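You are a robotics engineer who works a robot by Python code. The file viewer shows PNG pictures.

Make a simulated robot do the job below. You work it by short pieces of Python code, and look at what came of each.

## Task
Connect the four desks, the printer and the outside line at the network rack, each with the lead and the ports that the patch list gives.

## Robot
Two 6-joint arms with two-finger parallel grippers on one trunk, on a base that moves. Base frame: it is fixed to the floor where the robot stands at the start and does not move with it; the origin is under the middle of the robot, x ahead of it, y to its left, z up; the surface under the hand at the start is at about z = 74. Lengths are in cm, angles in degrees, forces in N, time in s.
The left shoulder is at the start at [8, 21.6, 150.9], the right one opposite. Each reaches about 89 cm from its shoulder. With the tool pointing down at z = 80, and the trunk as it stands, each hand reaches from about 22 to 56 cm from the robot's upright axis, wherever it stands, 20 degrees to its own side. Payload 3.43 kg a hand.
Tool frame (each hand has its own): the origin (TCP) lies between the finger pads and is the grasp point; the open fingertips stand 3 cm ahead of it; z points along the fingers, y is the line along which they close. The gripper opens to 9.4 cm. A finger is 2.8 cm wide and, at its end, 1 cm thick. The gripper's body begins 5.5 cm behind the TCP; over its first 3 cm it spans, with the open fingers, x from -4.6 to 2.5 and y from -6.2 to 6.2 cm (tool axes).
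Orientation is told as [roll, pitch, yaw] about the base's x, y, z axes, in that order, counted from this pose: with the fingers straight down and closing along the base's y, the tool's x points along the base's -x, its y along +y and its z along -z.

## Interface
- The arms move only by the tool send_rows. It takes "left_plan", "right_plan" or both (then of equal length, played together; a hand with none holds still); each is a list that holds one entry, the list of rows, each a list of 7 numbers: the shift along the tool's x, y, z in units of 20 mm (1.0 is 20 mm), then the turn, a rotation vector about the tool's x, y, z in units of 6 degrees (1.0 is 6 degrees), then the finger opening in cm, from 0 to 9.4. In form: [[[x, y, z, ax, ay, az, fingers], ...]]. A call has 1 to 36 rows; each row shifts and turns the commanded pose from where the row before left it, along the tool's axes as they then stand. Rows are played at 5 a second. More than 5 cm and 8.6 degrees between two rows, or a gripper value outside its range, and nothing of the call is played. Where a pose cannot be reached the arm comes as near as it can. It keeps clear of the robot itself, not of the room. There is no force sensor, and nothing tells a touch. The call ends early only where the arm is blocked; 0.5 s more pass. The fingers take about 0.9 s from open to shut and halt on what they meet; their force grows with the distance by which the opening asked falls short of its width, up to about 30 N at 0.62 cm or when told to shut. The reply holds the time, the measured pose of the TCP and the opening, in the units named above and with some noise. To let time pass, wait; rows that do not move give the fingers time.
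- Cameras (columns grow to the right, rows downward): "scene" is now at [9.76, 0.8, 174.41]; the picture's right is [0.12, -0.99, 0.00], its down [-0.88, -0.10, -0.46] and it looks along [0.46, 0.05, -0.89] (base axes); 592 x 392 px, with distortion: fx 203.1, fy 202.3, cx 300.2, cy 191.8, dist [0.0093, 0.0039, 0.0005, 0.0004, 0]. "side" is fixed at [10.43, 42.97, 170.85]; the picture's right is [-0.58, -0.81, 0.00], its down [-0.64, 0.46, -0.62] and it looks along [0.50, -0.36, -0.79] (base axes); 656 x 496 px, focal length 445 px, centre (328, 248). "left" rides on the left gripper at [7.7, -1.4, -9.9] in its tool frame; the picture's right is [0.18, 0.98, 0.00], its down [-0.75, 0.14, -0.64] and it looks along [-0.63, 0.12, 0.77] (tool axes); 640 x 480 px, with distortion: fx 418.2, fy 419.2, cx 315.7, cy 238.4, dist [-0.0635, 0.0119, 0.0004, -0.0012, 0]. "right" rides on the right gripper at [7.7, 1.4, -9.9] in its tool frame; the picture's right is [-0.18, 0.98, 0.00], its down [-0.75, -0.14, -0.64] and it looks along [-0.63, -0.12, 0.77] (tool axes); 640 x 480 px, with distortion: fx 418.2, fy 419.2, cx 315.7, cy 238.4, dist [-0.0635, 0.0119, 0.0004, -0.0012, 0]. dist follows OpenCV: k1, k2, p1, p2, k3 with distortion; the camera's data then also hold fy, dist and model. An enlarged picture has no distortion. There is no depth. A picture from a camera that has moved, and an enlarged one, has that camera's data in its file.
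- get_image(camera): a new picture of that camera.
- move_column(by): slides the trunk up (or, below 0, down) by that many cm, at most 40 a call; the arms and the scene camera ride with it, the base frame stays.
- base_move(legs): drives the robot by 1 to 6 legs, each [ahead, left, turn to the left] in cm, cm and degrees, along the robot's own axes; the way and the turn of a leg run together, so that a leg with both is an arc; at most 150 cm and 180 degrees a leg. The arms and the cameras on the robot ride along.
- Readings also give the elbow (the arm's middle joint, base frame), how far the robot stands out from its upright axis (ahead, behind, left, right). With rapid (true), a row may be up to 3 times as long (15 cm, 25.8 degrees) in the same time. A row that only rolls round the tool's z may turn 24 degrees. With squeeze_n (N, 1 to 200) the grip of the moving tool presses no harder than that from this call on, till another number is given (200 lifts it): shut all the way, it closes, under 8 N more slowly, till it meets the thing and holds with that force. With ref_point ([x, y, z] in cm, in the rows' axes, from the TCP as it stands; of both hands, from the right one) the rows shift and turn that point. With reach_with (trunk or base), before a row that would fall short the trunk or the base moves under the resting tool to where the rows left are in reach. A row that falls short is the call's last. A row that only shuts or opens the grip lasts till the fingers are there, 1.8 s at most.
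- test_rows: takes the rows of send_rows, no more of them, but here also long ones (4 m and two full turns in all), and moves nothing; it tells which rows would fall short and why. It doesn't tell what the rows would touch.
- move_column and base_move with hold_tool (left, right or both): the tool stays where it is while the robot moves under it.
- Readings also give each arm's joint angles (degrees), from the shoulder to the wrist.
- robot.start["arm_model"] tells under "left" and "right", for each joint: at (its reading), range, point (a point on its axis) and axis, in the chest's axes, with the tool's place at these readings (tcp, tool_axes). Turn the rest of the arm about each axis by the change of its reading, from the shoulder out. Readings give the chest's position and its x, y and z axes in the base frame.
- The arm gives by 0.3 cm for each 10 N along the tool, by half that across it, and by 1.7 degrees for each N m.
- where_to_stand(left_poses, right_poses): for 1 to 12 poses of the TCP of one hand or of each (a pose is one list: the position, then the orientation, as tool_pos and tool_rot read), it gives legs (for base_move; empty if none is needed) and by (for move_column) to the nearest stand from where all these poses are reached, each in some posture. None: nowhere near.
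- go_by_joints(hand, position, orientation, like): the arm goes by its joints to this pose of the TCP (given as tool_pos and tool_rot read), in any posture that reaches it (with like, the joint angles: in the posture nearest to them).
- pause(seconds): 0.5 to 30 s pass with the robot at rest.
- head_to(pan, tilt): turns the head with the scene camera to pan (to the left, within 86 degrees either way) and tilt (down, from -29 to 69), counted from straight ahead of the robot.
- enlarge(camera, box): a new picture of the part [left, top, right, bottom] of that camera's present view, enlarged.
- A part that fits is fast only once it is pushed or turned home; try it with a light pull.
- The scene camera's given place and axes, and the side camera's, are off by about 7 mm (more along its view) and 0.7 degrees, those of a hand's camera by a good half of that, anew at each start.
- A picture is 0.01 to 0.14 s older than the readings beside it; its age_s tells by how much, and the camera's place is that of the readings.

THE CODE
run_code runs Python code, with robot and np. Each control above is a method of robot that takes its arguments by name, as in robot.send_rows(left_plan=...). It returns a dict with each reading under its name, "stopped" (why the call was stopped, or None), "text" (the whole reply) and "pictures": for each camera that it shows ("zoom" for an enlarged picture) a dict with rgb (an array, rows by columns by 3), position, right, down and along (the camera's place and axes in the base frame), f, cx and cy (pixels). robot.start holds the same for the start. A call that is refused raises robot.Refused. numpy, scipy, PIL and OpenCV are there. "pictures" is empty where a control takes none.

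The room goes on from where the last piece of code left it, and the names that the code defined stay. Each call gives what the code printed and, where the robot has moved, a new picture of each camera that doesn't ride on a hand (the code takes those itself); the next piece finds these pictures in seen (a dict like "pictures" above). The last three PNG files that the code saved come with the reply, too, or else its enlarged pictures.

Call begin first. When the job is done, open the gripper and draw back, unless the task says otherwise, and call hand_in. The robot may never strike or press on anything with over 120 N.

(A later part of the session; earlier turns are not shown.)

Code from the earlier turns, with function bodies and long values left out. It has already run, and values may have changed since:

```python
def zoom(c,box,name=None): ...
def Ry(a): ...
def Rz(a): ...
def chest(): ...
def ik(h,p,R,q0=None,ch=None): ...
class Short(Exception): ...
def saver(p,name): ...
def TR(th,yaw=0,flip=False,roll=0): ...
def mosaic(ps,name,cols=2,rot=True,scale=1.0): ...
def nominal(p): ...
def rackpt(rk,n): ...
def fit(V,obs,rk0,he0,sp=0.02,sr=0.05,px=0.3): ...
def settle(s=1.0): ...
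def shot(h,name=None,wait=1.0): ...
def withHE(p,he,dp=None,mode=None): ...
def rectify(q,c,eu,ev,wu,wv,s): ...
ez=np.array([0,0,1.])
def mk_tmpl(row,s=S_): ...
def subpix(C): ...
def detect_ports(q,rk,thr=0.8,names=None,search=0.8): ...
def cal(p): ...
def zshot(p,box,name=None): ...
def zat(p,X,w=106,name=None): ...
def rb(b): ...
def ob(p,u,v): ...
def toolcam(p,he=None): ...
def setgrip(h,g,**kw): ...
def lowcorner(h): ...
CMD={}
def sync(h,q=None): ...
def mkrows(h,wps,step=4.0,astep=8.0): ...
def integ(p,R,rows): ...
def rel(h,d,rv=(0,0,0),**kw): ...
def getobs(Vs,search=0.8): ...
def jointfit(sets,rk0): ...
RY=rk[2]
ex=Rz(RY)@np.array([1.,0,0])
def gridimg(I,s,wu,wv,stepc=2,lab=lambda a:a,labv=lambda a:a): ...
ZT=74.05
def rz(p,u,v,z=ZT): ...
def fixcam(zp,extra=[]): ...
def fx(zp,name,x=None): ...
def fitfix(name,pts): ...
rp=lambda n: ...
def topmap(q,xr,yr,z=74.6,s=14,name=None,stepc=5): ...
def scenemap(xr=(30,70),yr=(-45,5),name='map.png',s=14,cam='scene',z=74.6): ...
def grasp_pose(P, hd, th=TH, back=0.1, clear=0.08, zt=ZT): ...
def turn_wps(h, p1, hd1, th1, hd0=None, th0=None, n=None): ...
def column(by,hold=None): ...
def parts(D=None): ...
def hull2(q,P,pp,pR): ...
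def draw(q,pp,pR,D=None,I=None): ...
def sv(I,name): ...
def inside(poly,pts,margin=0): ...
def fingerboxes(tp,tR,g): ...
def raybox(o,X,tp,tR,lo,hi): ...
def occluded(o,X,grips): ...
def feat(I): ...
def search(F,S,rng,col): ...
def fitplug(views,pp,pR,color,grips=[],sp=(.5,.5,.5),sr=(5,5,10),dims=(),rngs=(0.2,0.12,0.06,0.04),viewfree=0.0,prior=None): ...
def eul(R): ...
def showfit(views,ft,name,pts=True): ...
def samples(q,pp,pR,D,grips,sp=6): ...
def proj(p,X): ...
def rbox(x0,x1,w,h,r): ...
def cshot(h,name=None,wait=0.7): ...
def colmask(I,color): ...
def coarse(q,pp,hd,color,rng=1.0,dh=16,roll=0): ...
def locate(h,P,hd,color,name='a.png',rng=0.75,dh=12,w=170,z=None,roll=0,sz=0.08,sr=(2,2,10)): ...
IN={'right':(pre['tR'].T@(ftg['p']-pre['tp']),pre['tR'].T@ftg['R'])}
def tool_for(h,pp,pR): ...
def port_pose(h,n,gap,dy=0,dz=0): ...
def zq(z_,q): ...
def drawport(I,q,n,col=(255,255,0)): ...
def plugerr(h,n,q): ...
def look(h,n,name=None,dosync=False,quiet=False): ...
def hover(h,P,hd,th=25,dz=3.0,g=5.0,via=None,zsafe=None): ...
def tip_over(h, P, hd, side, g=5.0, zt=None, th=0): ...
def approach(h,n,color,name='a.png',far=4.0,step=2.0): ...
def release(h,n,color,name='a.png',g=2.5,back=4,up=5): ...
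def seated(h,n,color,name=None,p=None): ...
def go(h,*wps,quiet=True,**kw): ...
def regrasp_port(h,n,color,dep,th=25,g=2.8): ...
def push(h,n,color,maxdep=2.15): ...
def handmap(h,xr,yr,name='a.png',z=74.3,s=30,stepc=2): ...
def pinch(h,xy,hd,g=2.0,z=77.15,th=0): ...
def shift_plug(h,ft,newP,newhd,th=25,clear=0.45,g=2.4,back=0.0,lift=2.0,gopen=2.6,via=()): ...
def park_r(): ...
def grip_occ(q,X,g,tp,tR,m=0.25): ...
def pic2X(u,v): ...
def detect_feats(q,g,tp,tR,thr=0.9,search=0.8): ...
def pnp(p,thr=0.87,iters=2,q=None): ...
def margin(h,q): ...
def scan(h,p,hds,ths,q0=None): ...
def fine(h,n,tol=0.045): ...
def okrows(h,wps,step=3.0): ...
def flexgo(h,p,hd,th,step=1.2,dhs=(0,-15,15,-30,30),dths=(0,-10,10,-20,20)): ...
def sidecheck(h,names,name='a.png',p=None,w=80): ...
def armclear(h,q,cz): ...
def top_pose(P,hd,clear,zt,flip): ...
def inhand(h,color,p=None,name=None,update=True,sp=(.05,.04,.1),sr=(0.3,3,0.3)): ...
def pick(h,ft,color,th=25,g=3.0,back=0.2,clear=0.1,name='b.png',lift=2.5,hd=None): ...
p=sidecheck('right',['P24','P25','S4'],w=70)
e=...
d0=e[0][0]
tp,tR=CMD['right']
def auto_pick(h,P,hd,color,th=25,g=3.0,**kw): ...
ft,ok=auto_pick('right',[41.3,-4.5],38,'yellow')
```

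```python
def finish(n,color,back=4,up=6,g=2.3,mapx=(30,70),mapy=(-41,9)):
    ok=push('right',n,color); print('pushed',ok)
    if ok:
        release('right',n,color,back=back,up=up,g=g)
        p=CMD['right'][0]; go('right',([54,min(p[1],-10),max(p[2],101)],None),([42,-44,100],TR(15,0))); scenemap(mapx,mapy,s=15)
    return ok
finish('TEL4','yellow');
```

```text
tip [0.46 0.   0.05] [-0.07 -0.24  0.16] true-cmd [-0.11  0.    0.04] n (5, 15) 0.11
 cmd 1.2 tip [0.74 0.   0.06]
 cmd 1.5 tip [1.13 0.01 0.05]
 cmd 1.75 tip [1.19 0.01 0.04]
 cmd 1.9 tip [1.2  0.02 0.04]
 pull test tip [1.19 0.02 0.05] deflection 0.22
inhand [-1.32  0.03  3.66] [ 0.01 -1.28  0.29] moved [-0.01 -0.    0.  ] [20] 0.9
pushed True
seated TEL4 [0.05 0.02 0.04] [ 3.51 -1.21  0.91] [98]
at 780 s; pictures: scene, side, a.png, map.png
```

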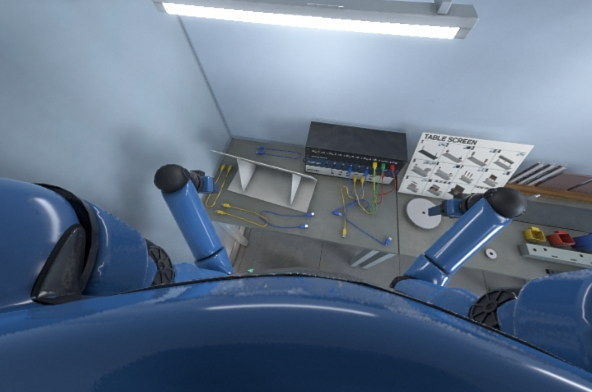

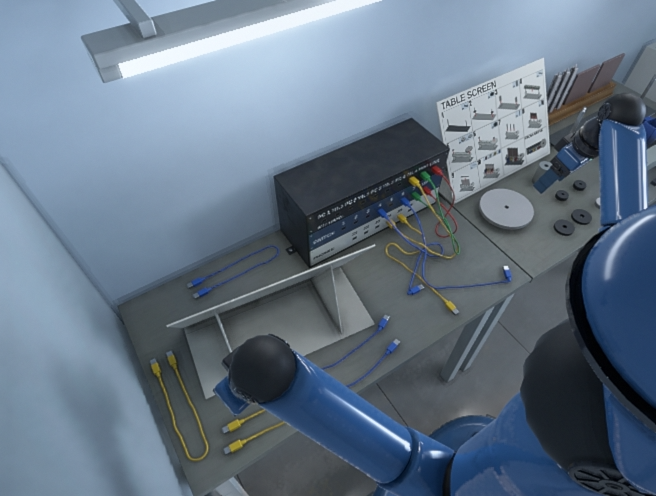

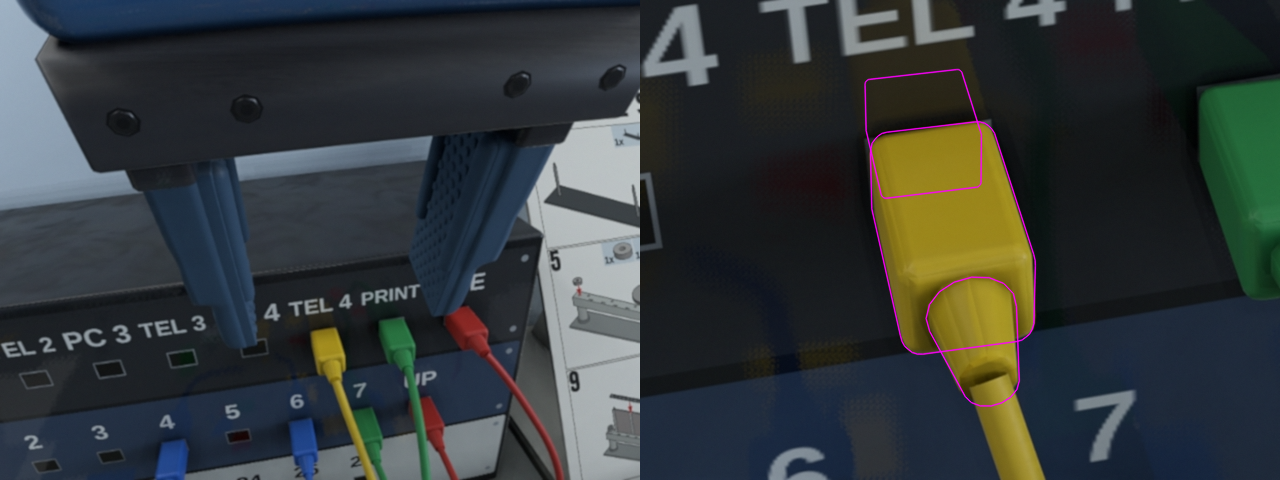

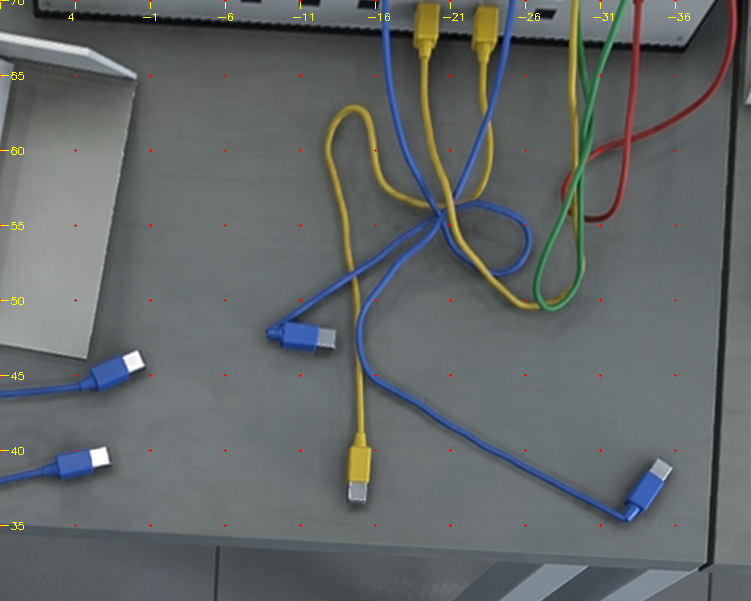

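```python
go('right',([46,-20,95],TR(15,-40)))
hover('right',[47.5,-12.1],-97,th=15,dz=4)
ft=locate('right',[47.5,-12.1],-97,'blue',sr=(15,3,10),w=200)
```

```text
plug [ 47.32 -12.08  74.6 ] [  0.12   1.82 -97.73] [80] 0.97
at 786 s; pictures: scene, side, a.png
```

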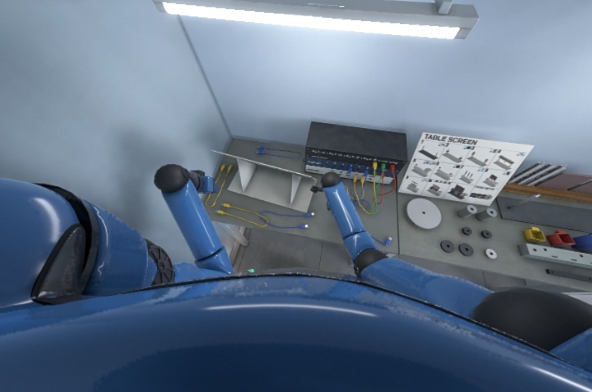

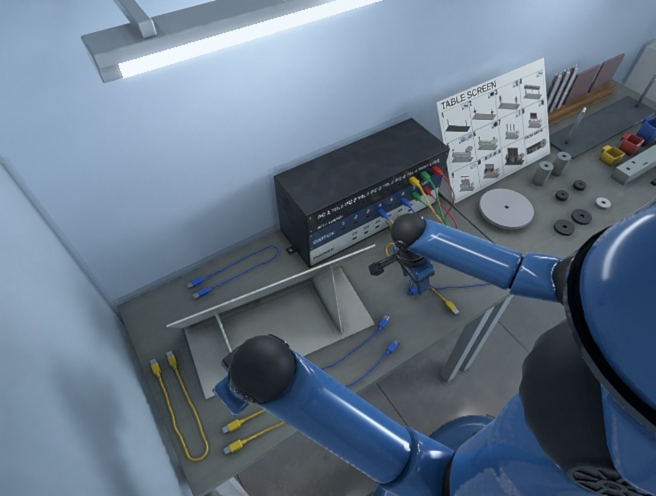

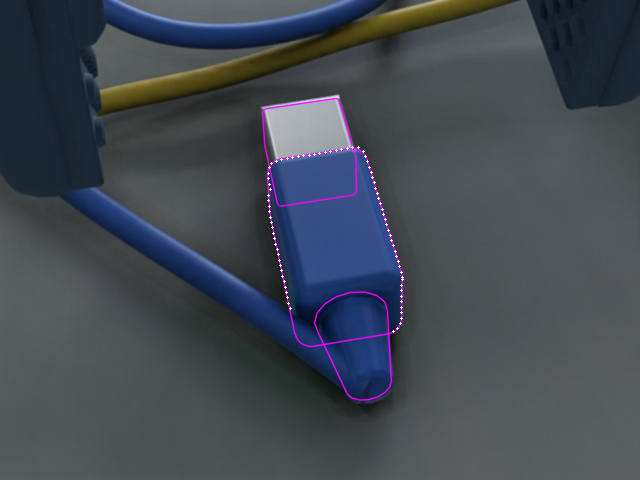

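```python
def swing(h,ft,dhd,flip,fwd=1.4,clear=0.4,g=2.1,move=(0,0),lift=0.8):
    hd=eul(ft['R'])[2]; zt=float(np.clip(ft['p'][2]-0.6,ZT-0.12,ZT+0.12)); b=ft['p']-Rz(hd)@np.array([3.4,0,0])
    th0=hd+(180 if flip else 0); th0=(th0+180)%360-180
    def ps(k,z):
        c=b+Rz(hd+dhd*k)@np.array([2.2+fwd,0,0])+k*np.array([*move,0]); c[2]=zt+clear+3+z; return c,TR(0,th0+dhd*k)
    go(h,(CMD[h][0]*[1,1,0]+[0,0,86],None))
    go(h,*turn_wps(h,ps(0,8)[0],th0,0),g=g); go(h,ps(0,2.5)); setgrip(h,g); go(h,ps(0,0),step=0.8)
    print('w',setgrip(h,0)); n=max(2,int(abs(dhd)/15))
    go(h,*[ps(k/n,lift) for k in range(n+1)],step=1.0); go(h,ps(1,0.03),step=0.6)
    setgrip(h,2.6); go(h,ps(1,5),step=1.5)
    P=b+Rz(hd+dhd)@np.array([3.4,0,0])+np.array([*move,0]); return P,(hd+dhd+180)%360-180
P,hd=swing('right',ft,-150,True,move=(0,1))
print(P,hd)
ft,ok=auto_pick('right',P,hd,'blue')
```

```text
w 1.29
[46.49 -4.57 74.6 ] 112.27332456392861
plug [46.48 -4.74 74.61] [  0.13   0.32 116.75] [100] 1.0
pre-grasp [-1.32 -0.01  3.71] [ 0.3   0.12 -0.3 ] ahead of corner 0.23 below 0.68 [132] 1.0
width 1.28 1.28
inhand [-1.29  0.05  3.76] [-0.08  0.06  0.07] moved [ 0.    0.02 -0.06] [62] 0.85
at 814 s; pictures: scene, side, c.png, b.png
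```

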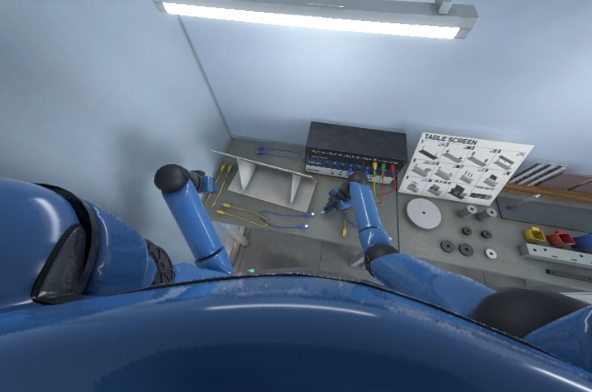

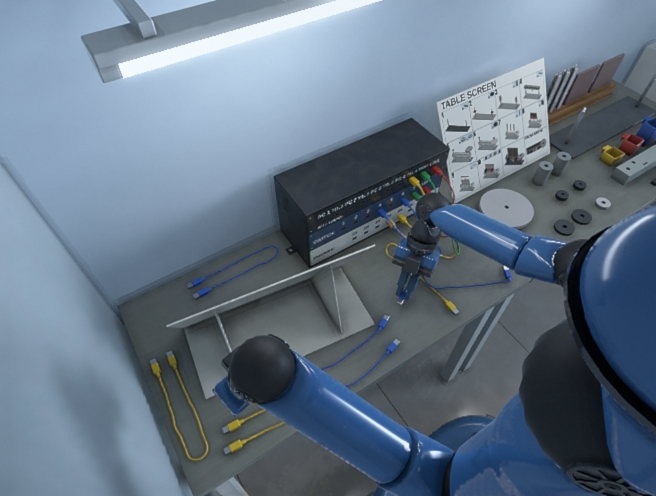

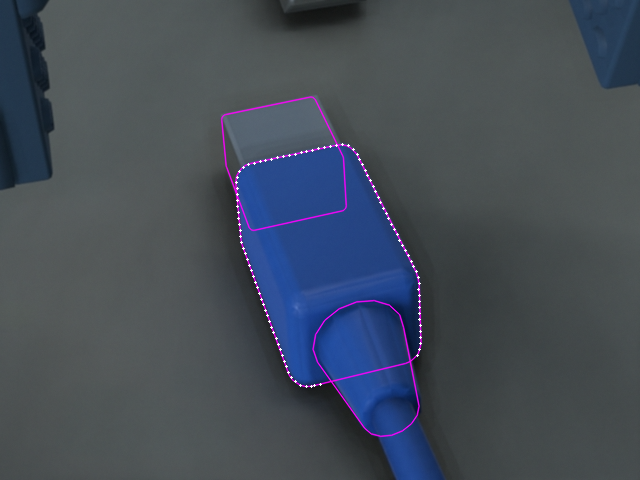

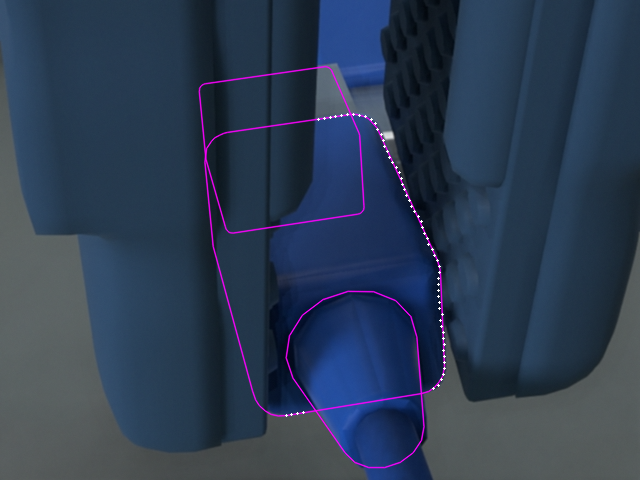

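```python
go('right',([47,-9,87],TR(20,100)),step=1.5)
go('right',*turn_wps('right',[53,-18,96],RY,25),step=1.5)
approach('right','PC4','blue'); e=fine('right','PC4',0.035)
if abs(e[0][1])<0.06 and abs(e[0][2])<0.06: finish('PC4','blue')
```

```text
inhand [-1.31  0.03  3.75] [ 0.02 -0.73  0.15] moved [0.   0.   0.02] [25] 1.0
tip [-1.4   0.06 -0.01] [ 0.28 -0.66  0.44] true-cmd [-0.1   0.04 -0.04] n (7, 17) 0.07
tip [-0.54 -0.01 -0.01] [ 0.19 -0.18 -0.08] true-cmd [ 0.05 -0.01 -0.02] n (7, 16) 0.05
tip [-0.34  0.03  0.06] [ 0.19 -0.18 -0.08] true-cmd [-0.05  0.03  0.04] n (7, 16) 0.08
fine [-0.32  0.03  0.02]
tip [ 0.47 -0.01  0.04] [ 0.21 -0.08 -0.02] true-cmd [-0.09 -0.01  0.03] n (7, 17) 0.08
 cmd 1.2 tip [ 0.74 -0.01  0.03]
 cmd 1.5 tip [ 1.19 -0.01  0.03]
 cmd 1.75 tip [ 1.2  -0.01  0.03]
 pull test tip [ 1.2  -0.    0.04] deflection 0.22
inhand [-1.32  0.04  3.74] [-0.   -1.77  0.06] moved [0.   0.01 0.01] [61] 0.8
pushed True
seated PC4 [0.05 0.   0.03] [ 3.19 -0.86  0.29] [98]
at 841 s; pictures: scene, side, a.png, map.png
```

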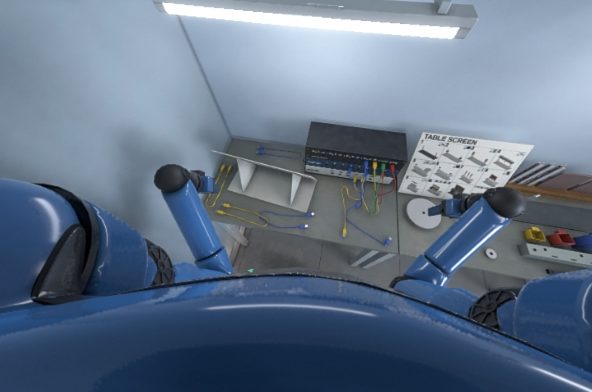

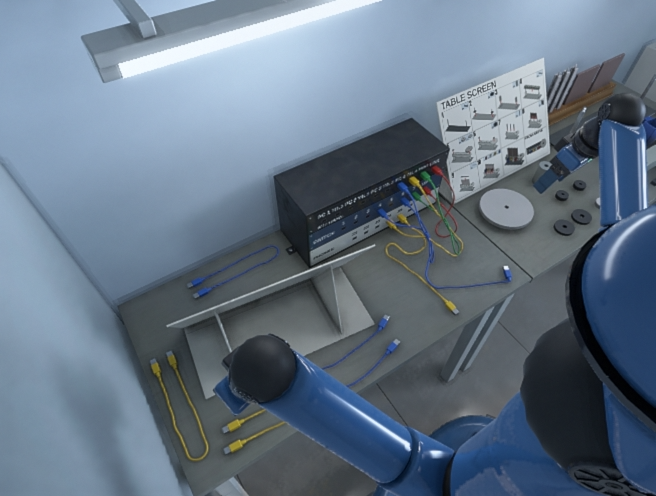

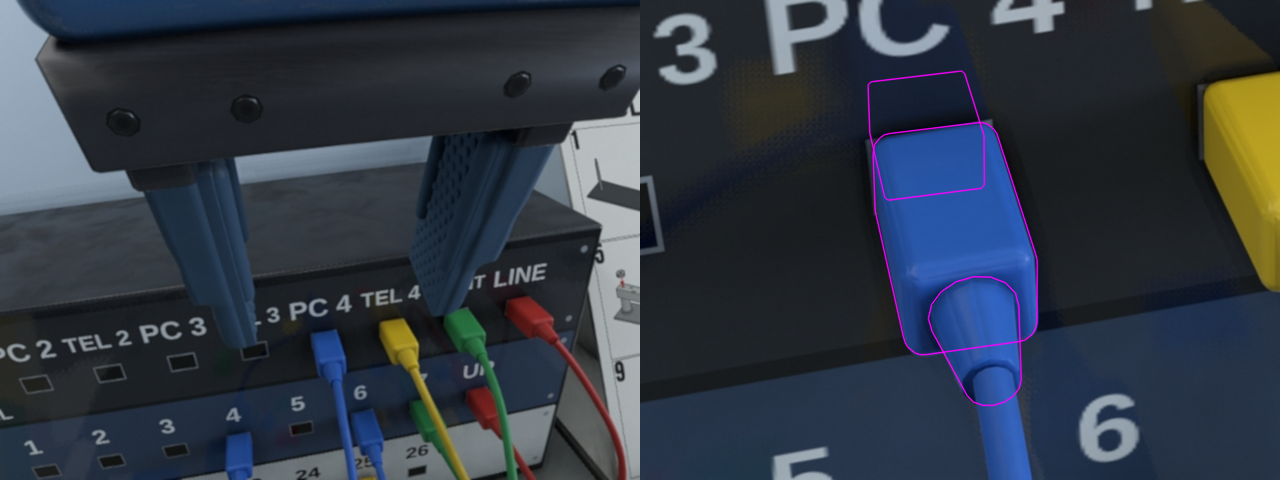

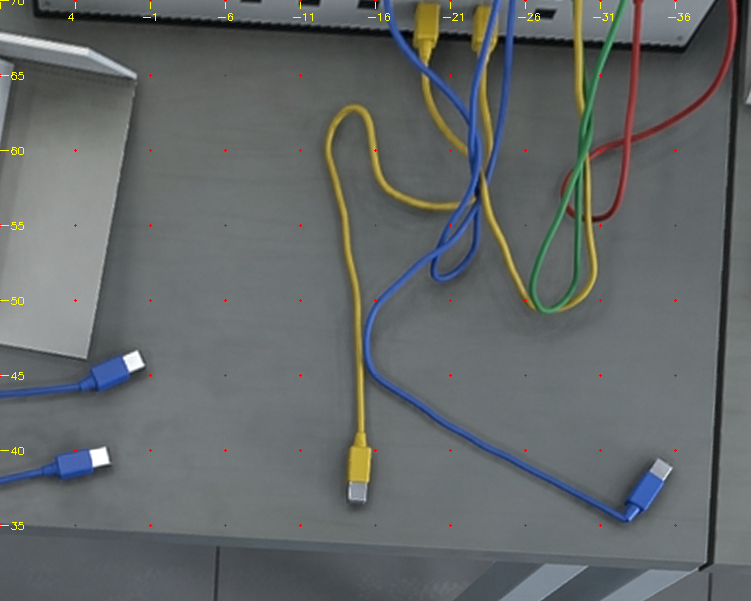

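```python
go('right',([44,-22,94],TR(5,30)))
go('right',*turn_wps('right',[41,-15,85],172,10),g=5)
p,R=grasp_pose([37.8,-14.8],176); go('right',(p+[0,0,3],R))
ft=locate('right',[37.8,-14.8],177,'yellow',sr=(15,3,10))
```

```text
plug [ 37.5  -14.74  74.69] [  0.15  -0.13 176.19] [97] 0.99
at 849 s; pictures: scene, side, a.png
```

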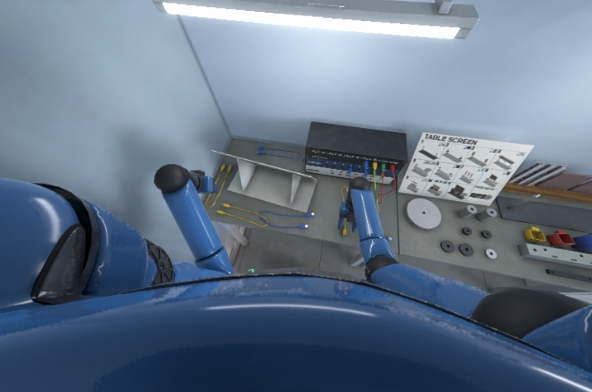

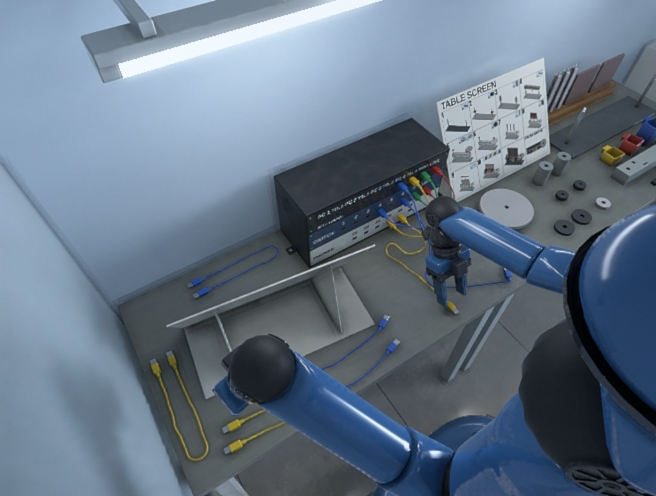

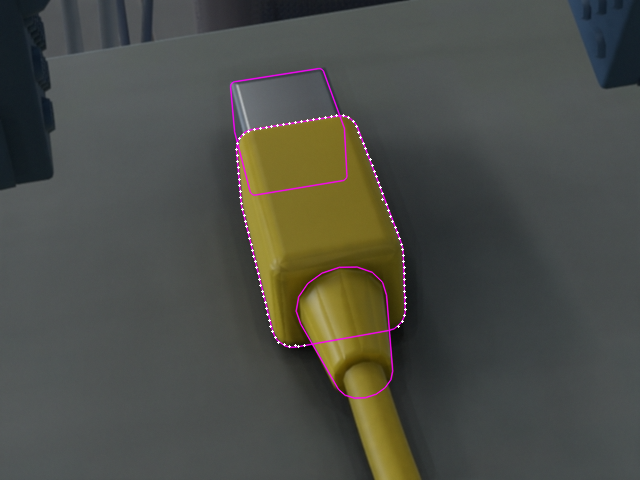

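```python
pick('right',ft,'yellow')
go('right',*turn_wps('right',[43,-11,88],140,8,hd0=176),step=1.5)
go('right',*turn_wps('right',[53,-15,96],RY,25),step=1.5)
approach('right','TEL3','yellow',name='c.png'); e=fine('right','TEL3',0.035)
if abs(e[0][1])<0.06 and abs(e[0][2])<0.06: finish('TEL3','yellow')
```

```text
pre-grasp [-1.27  0.06  3.72] [ 0.15 -1.18  0.21] ahead of corner 0.19 below 0.71 [132] 0.91
width 1.28 1.28
inhand [-1.29  0.02  3.69] [-0.01 -1.18  0.17] moved [ 0.   -0.01  0.05] [20] 1.0
inhand [-1.3   0.03  3.68] [-0.01 -2.28  0.17] moved [ 0.   -0.    0.01] [20] 0.95
tip [-1.34  0.06  0.14] [-0.32 -1.57 -0.04] true-cmd [-0.06  0.07  0.08] n (6, 17) 0.06
tip [-0.54  0.    0.06] [ 0.41  0.09 -0.06] true-cmd [ 0.06 -0.02  0.06] n (6, 16) 0.05
tip [-0.31 -0.06 -0.08] [ 0.41  0.09 -0.06] true-cmd [-0.01 -0.07 -0.08] n (6, 16) 0.05
fine [-0.29  0.05  0.05]
tip [ 0.37 -0.    0.06] [ 0.44  0.28 -0.03] true-cmd [-0.17 -0.01  0.08] n (6, 17) 0.05
 cmd 1.2 tip [ 0.76 -0.    0.06]
 cmd 1.5 tip [ 1.11 -0.    0.04]
 cmd 1.75 tip [ 1.21 -0.    0.04]
 cmd 1.9 tip [ 1.22 -0.    0.04]
 pull test tip [ 1.21 -0.    0.05] deflection 0.23
inhand [-1.3   0.03  3.67] [ 0.01 -2.77  0.22] moved [-0.   -0.    0.01] [20] 0.9
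pushed True
seated TEL3 [ 0.07 -0.    0.04] [ 3.28 -0.82  0.45] [100]
at 887 s; pictures: scene, side, c.png, a.png, map.png
```

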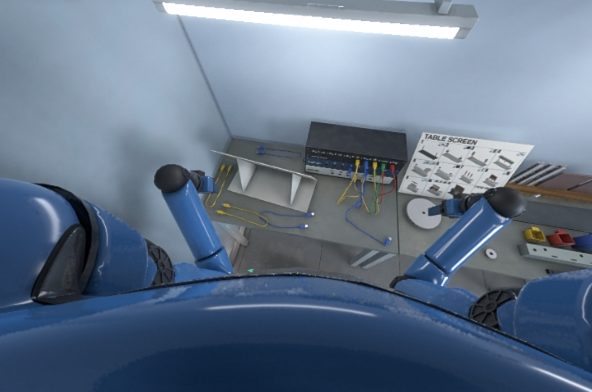

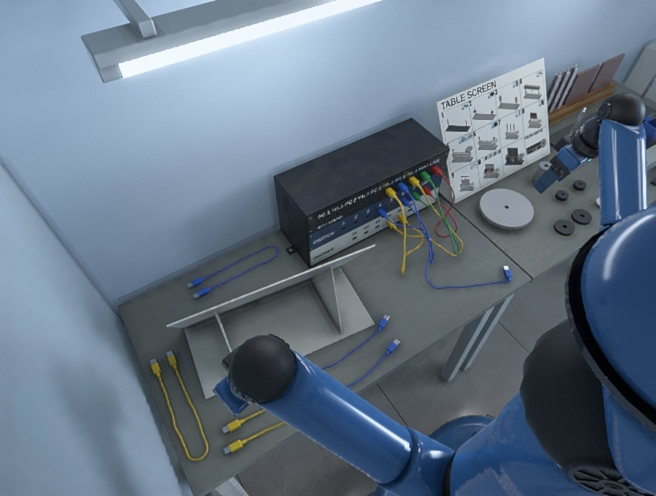

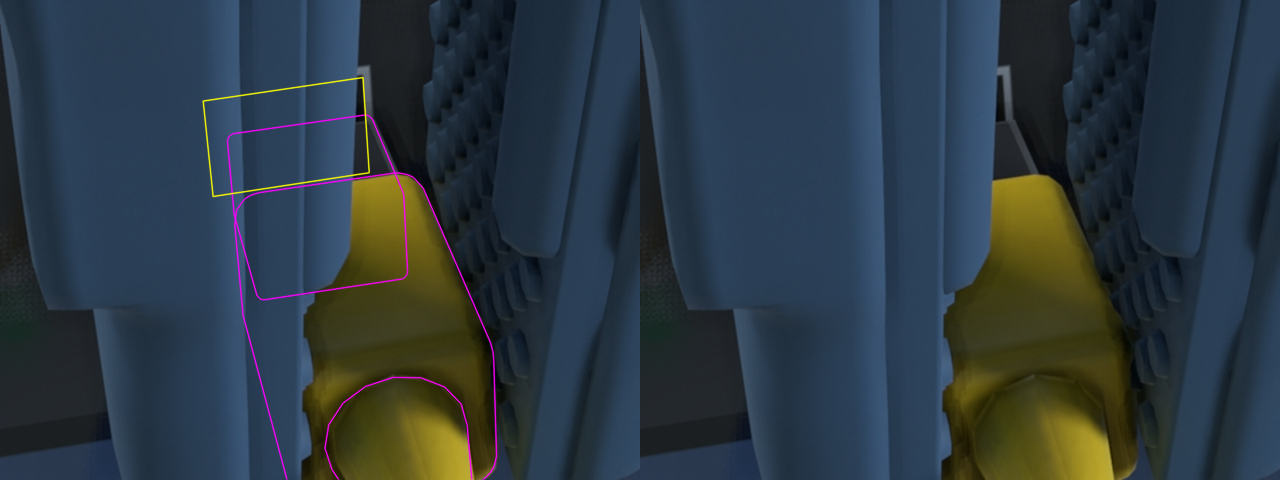

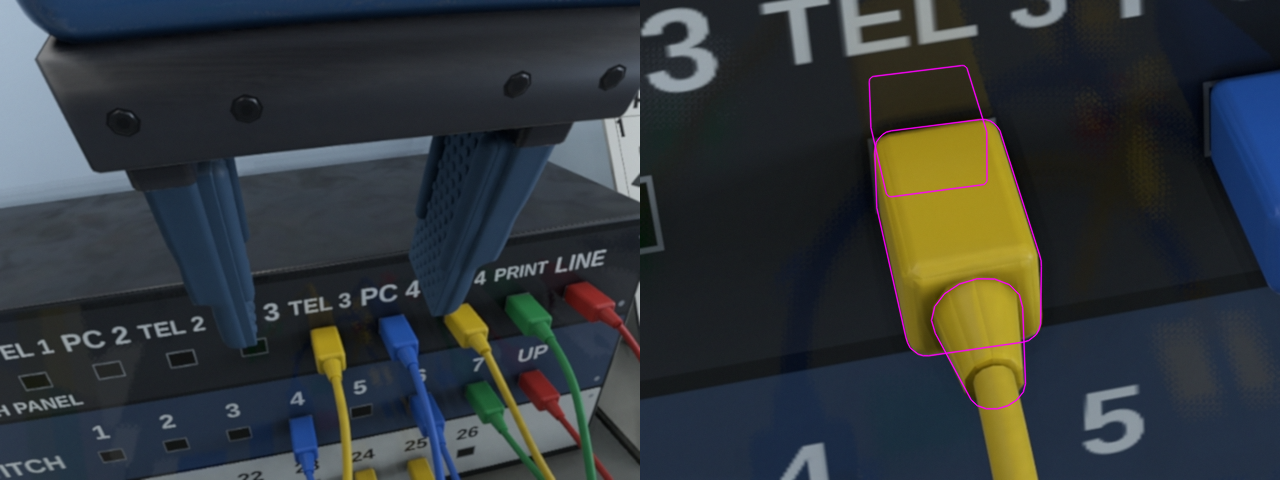

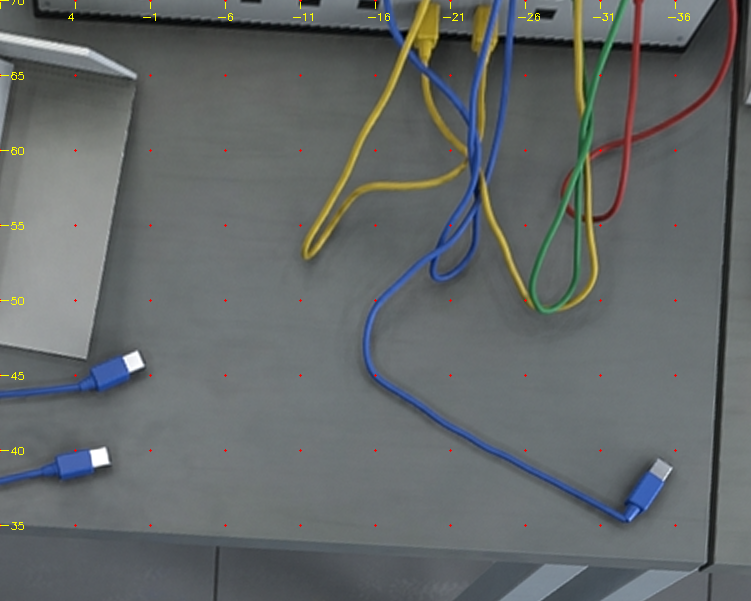

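```python
def inhand(h,color,p=None,name=None,update=True,sp=(.05,.04,.1),sr=(0.3,0.8,0.3)):
    p=p or cshot(h); ip,iR=IN[h]; e=eul(TR(25,0)@iR)
    ip=ip.copy(); ip[1]=0.03 if h=='right' else 0.0; iR=TR(25,0).T@Rz(0.2)@Ry(e[1])
    pp=p['tp']+p['tR']@ip; pR=p['tR']@iR
    z_=zat(p,pp-pR[:,0]*1.0,130); q=cal(z_); G=[(p['tp'],p['tR'],1.35)]
    ft=fitplug([q],pp,pR,color,grips=G,sp=sp,sr=(sr[0],4,sr[2]),rngs=(0.2,0.1,0.05))
    free=eul(pR.T@ft['R'])[1]
    if abs(free)<2.2: ft=fitplug([q],pp,pR,color,grips=G,sp=sp,sr=sr,rngs=(0.15,0.08,0.05))
    ip,iR=p['tR'].T@(ft['p']-p['tp']),p['tR'].T@ft['R']
    print('inhand',ip,eul(TR(25,0)@iR),'moved',pR.T@(ft['p']-pp),'free pitch',round(free,1),ft['n'],round(ft['inl'],2))
    if update: IN[h]=(ip,iR)
    if name: showfit([q],ft,name)
    return z_
go('left',*turn_wps('left',[44.5,39,86],84,0),g=6)
ft=locate('left',[45.2,43.5],84,'yellow',sr=(10,3,10),w=200,name='b.png')
if ft['inl']>0.9:
    zt=ft['p'][2]-0.6; hd=eul(ft['R'])[2]
    p,R=top_pose(ft['p'],hd,0.35,zt,False)
    go('left',(p+[0,0,3],R),g=2.6); setgrip('left',2.6); go('left',(p,R),step=0.8)
    print(setgrip('left',0))
    go('left',(p+[0,-1,4],R),step=1)
    go('left',*turn_wps('left',[43,28,89],0,0),step=1.5)
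    go('left',*turn_wps('left',[41.5,10,86],-70,0),step=1.5)
    p2,R2=top_pose([44,-8],-75,0.4,zt,False)
    go('left',(p2+[-1,3,3],R2),step=1.2); go('left',(p2,R2),step=0.7)
    setgrip('left',3.0); go('left',(p2+[-1,0,6],R2),([38,20,98],TR(12,-30)),([40,38,102],TR(22,10))); settle()
    scenemap((32,62),(-16,50),s=13,name='a.png')
```

```text
plug [45.24 43.71 74.66] [-1.76  0.55 82.77] [87] 1.0
1.3
at 913 s; pictures: scene, side, b.png, a.png
```

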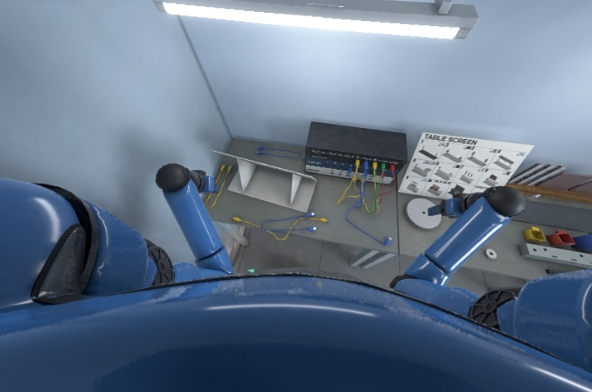

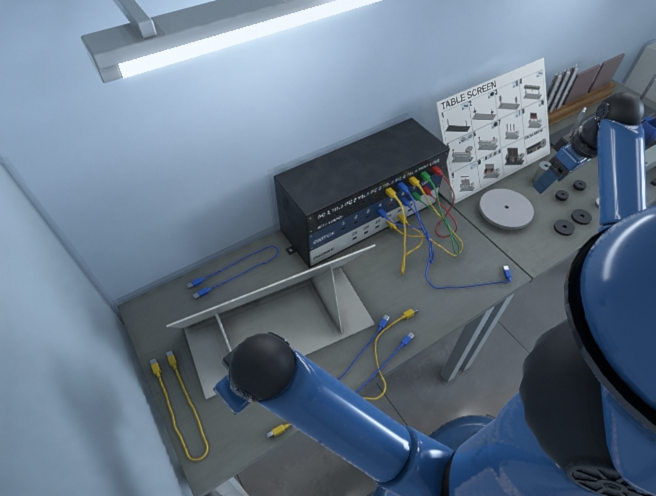

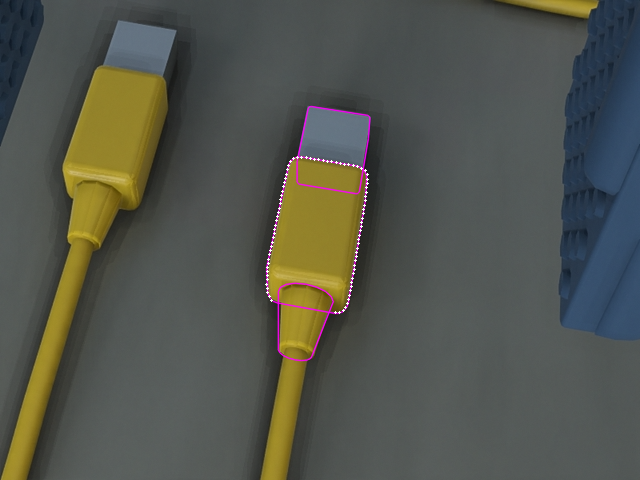

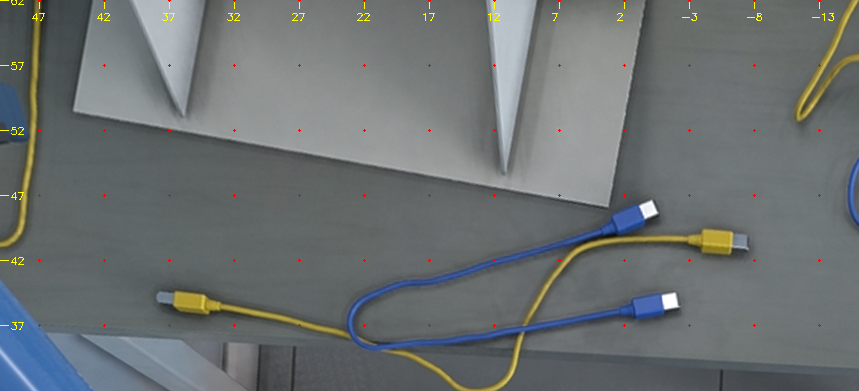

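```python
go('right',([46,-22,95],TR(15,-40)))
hover('right',[43.4,-6.3],-92)
ft=locate('right',[43.4,-6.3],-92,'yellow',sr=(25,3,10),name='a.png')
ft2=locate('right',[43.4,-6.3],-92,'yellow',z=ZT+0.7,roll=90,sr=(25,3,10),name='b.png')
```

```text
plug [43.17 -6.32 74.67] [-13.1    0.06 -95.29] [99] 0.98
plug [43.39 -6.02 74.77] [ 86.63   0.3  -88.2 ] [64] 0.61
at 919 s; pictures: scene, side, a.png, b.png
```

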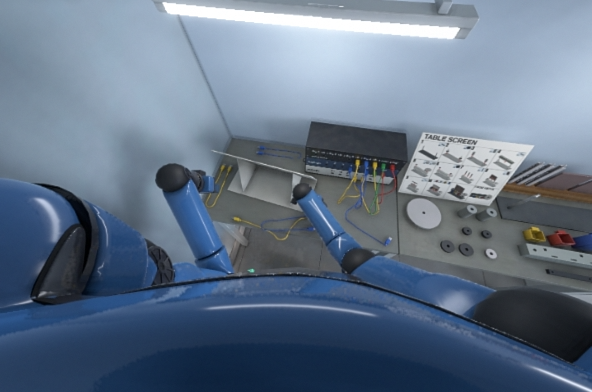

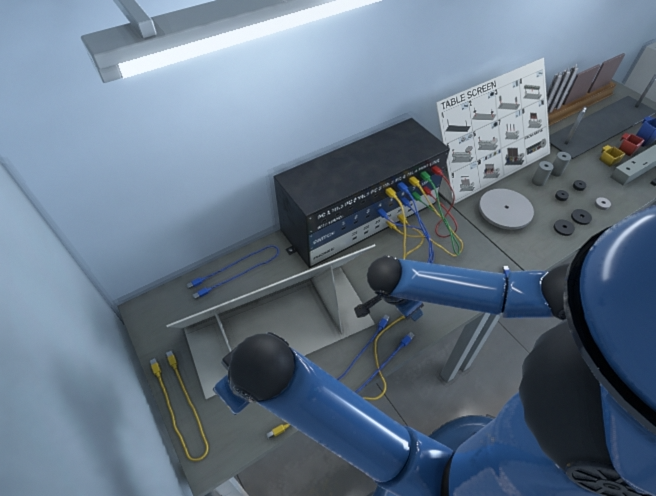

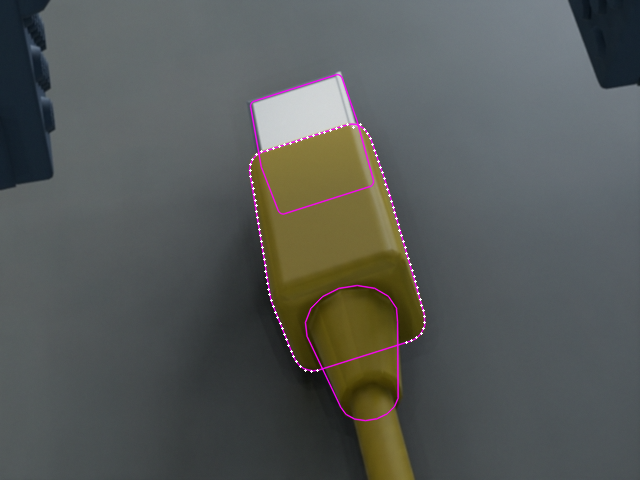

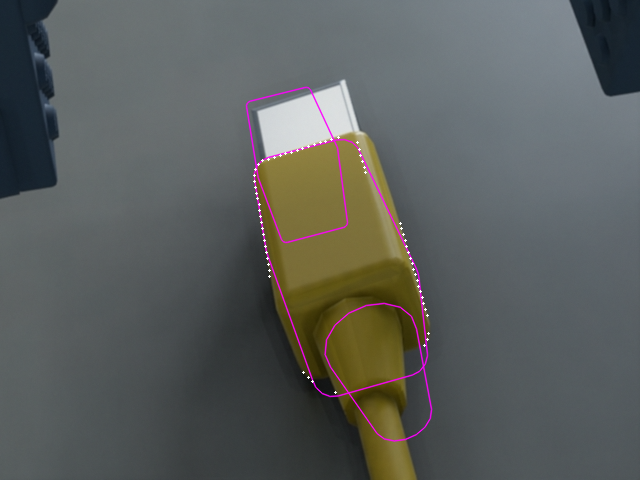

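```python
pick('right',ft,'yellow')
go('right',([45,-12,81],TR(25,-85)),([44,-22,82],TR(22,-90)),step=0.9); settle(0.5)
zoom('side',[260,260,480,425],'a.png')
go('right',([43,-36,84],TR(20,-90)),step=0.9); settle(0.5)
zoom('side',[260,260,480,425],'c.png');
```

```text
pre-grasp [-1.4   0.05  3.62] [-12.6   -0.83  -0.11] ahead of corner 0.26 below 0.56 [132] 0.99
width 1.29 1.29
inhand [-1.35  0.01  3.72] [ 0.01 -0.46  0.12] moved [-0.   -0.02 -0.11] free pitch -0.1 [20] 1.0
at 934 s; pictures: scene, side, b.png, a.png, c.png
```

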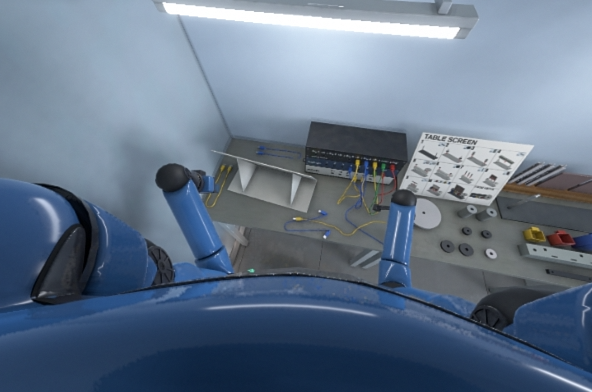

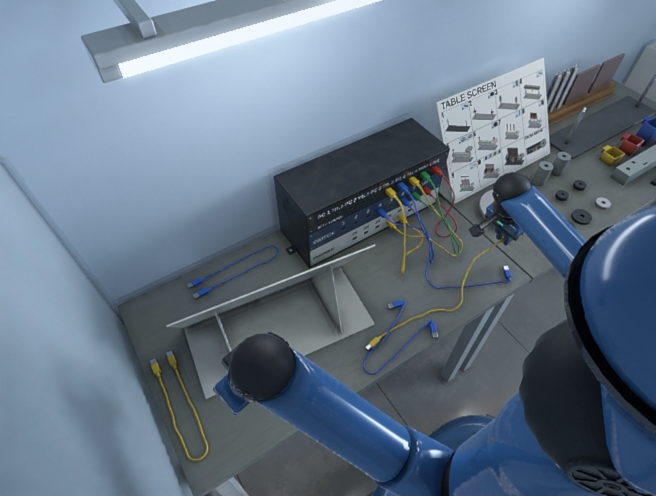

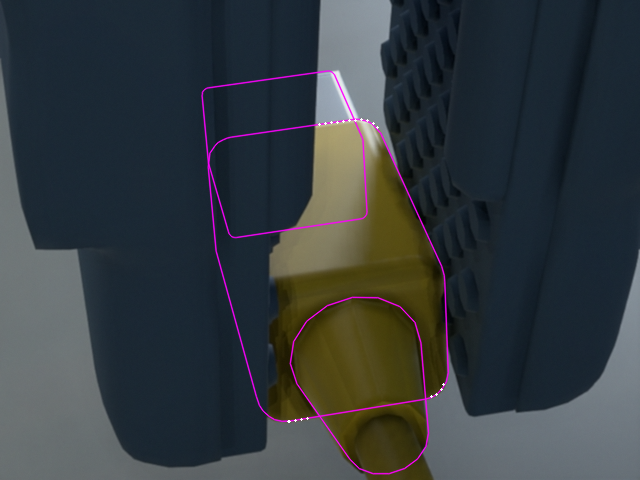

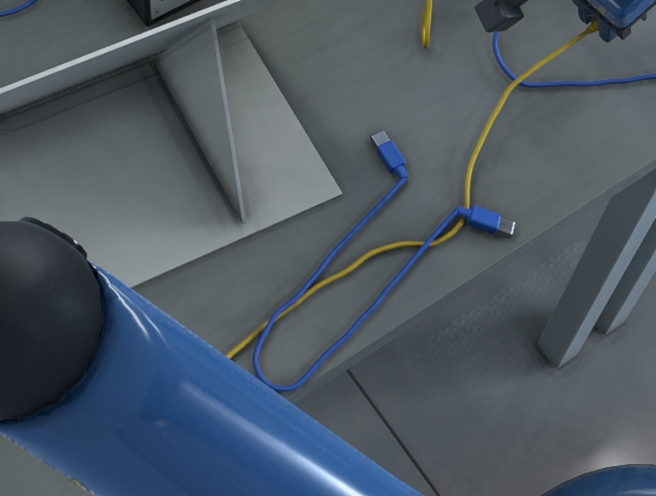

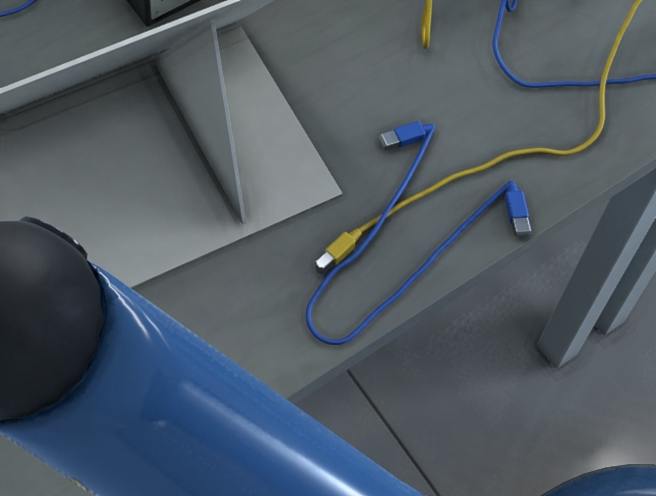

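```python
go('right',([47,-34,94],TR(20,-80)),([50,-34,104],TR(28,-60)),step=0.9); settle(0.5)
zoom('side',[300,240,500,390],'a.png')
go('right',([49,-38,109],TR(35,-45)),step=0.9); settle(0.5)
zoom('side',[300,240,500,390],'b.png');
```

```text
at 943 s; pictures: scene, side, a.png, b.png
```

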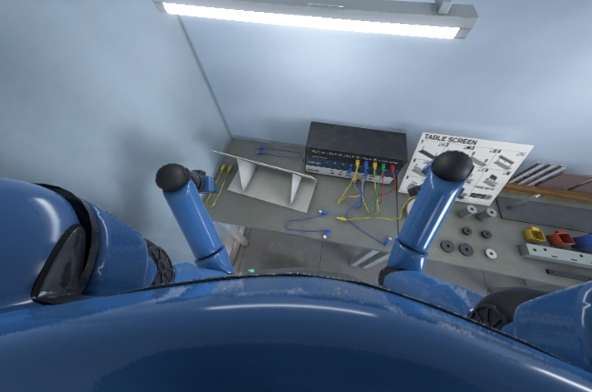

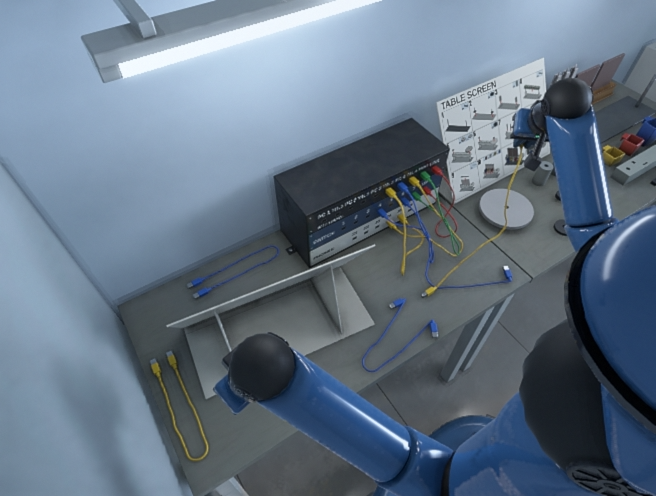

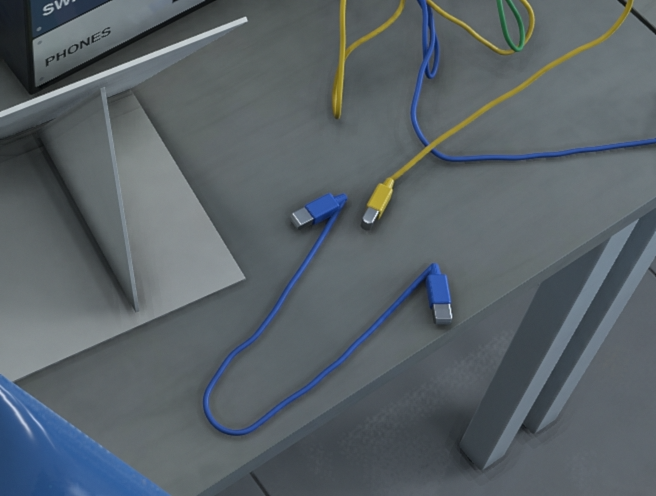

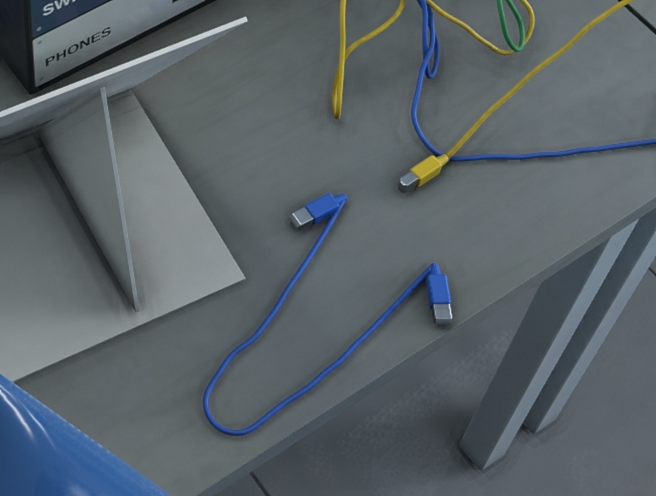

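```python
go('right',([42,-26,101],TR(25,-30)),([45,-10,95],TR(25,RY)),step=1.2)
go('right',port_pose('right','P22',6,dy=3,dz=6),port_pose('right','P22',3,dy=2,dz=1),step=1.2)
cshot('right','c.png')
approach('right','P22','yellow',far=2.0,step=1.0); fine('right','P22',0.035);
```

```text
inhand [-1.35  0.02  3.72] [ 0.02 -0.4   0.2 ] moved [-0.   -0.01 -0.01] free pitch 0.1 [19] 1.0
tip [-1.26 -0.05 -0.06] [ 0.3   0.09 -0.12] true-cmd [ 0.05 -0.07 -0.05] n (2, 1) 0.01
tip [-0.6   0.05  0.02] [-0.28  0.1  -0.2 ] true-cmd [0.01 0.08 0.02] n (1, 3) 0.04
tip [-0.29 -0.05 -0.05] [-0.27  0.16 -0.21] true-cmd [ 0.02 -0.02 -0.04] n (1, 4) 0.07
fine [-0.26  0.04  0.06]
at 962 s; pictures: scene, side, c.png, a.png
```

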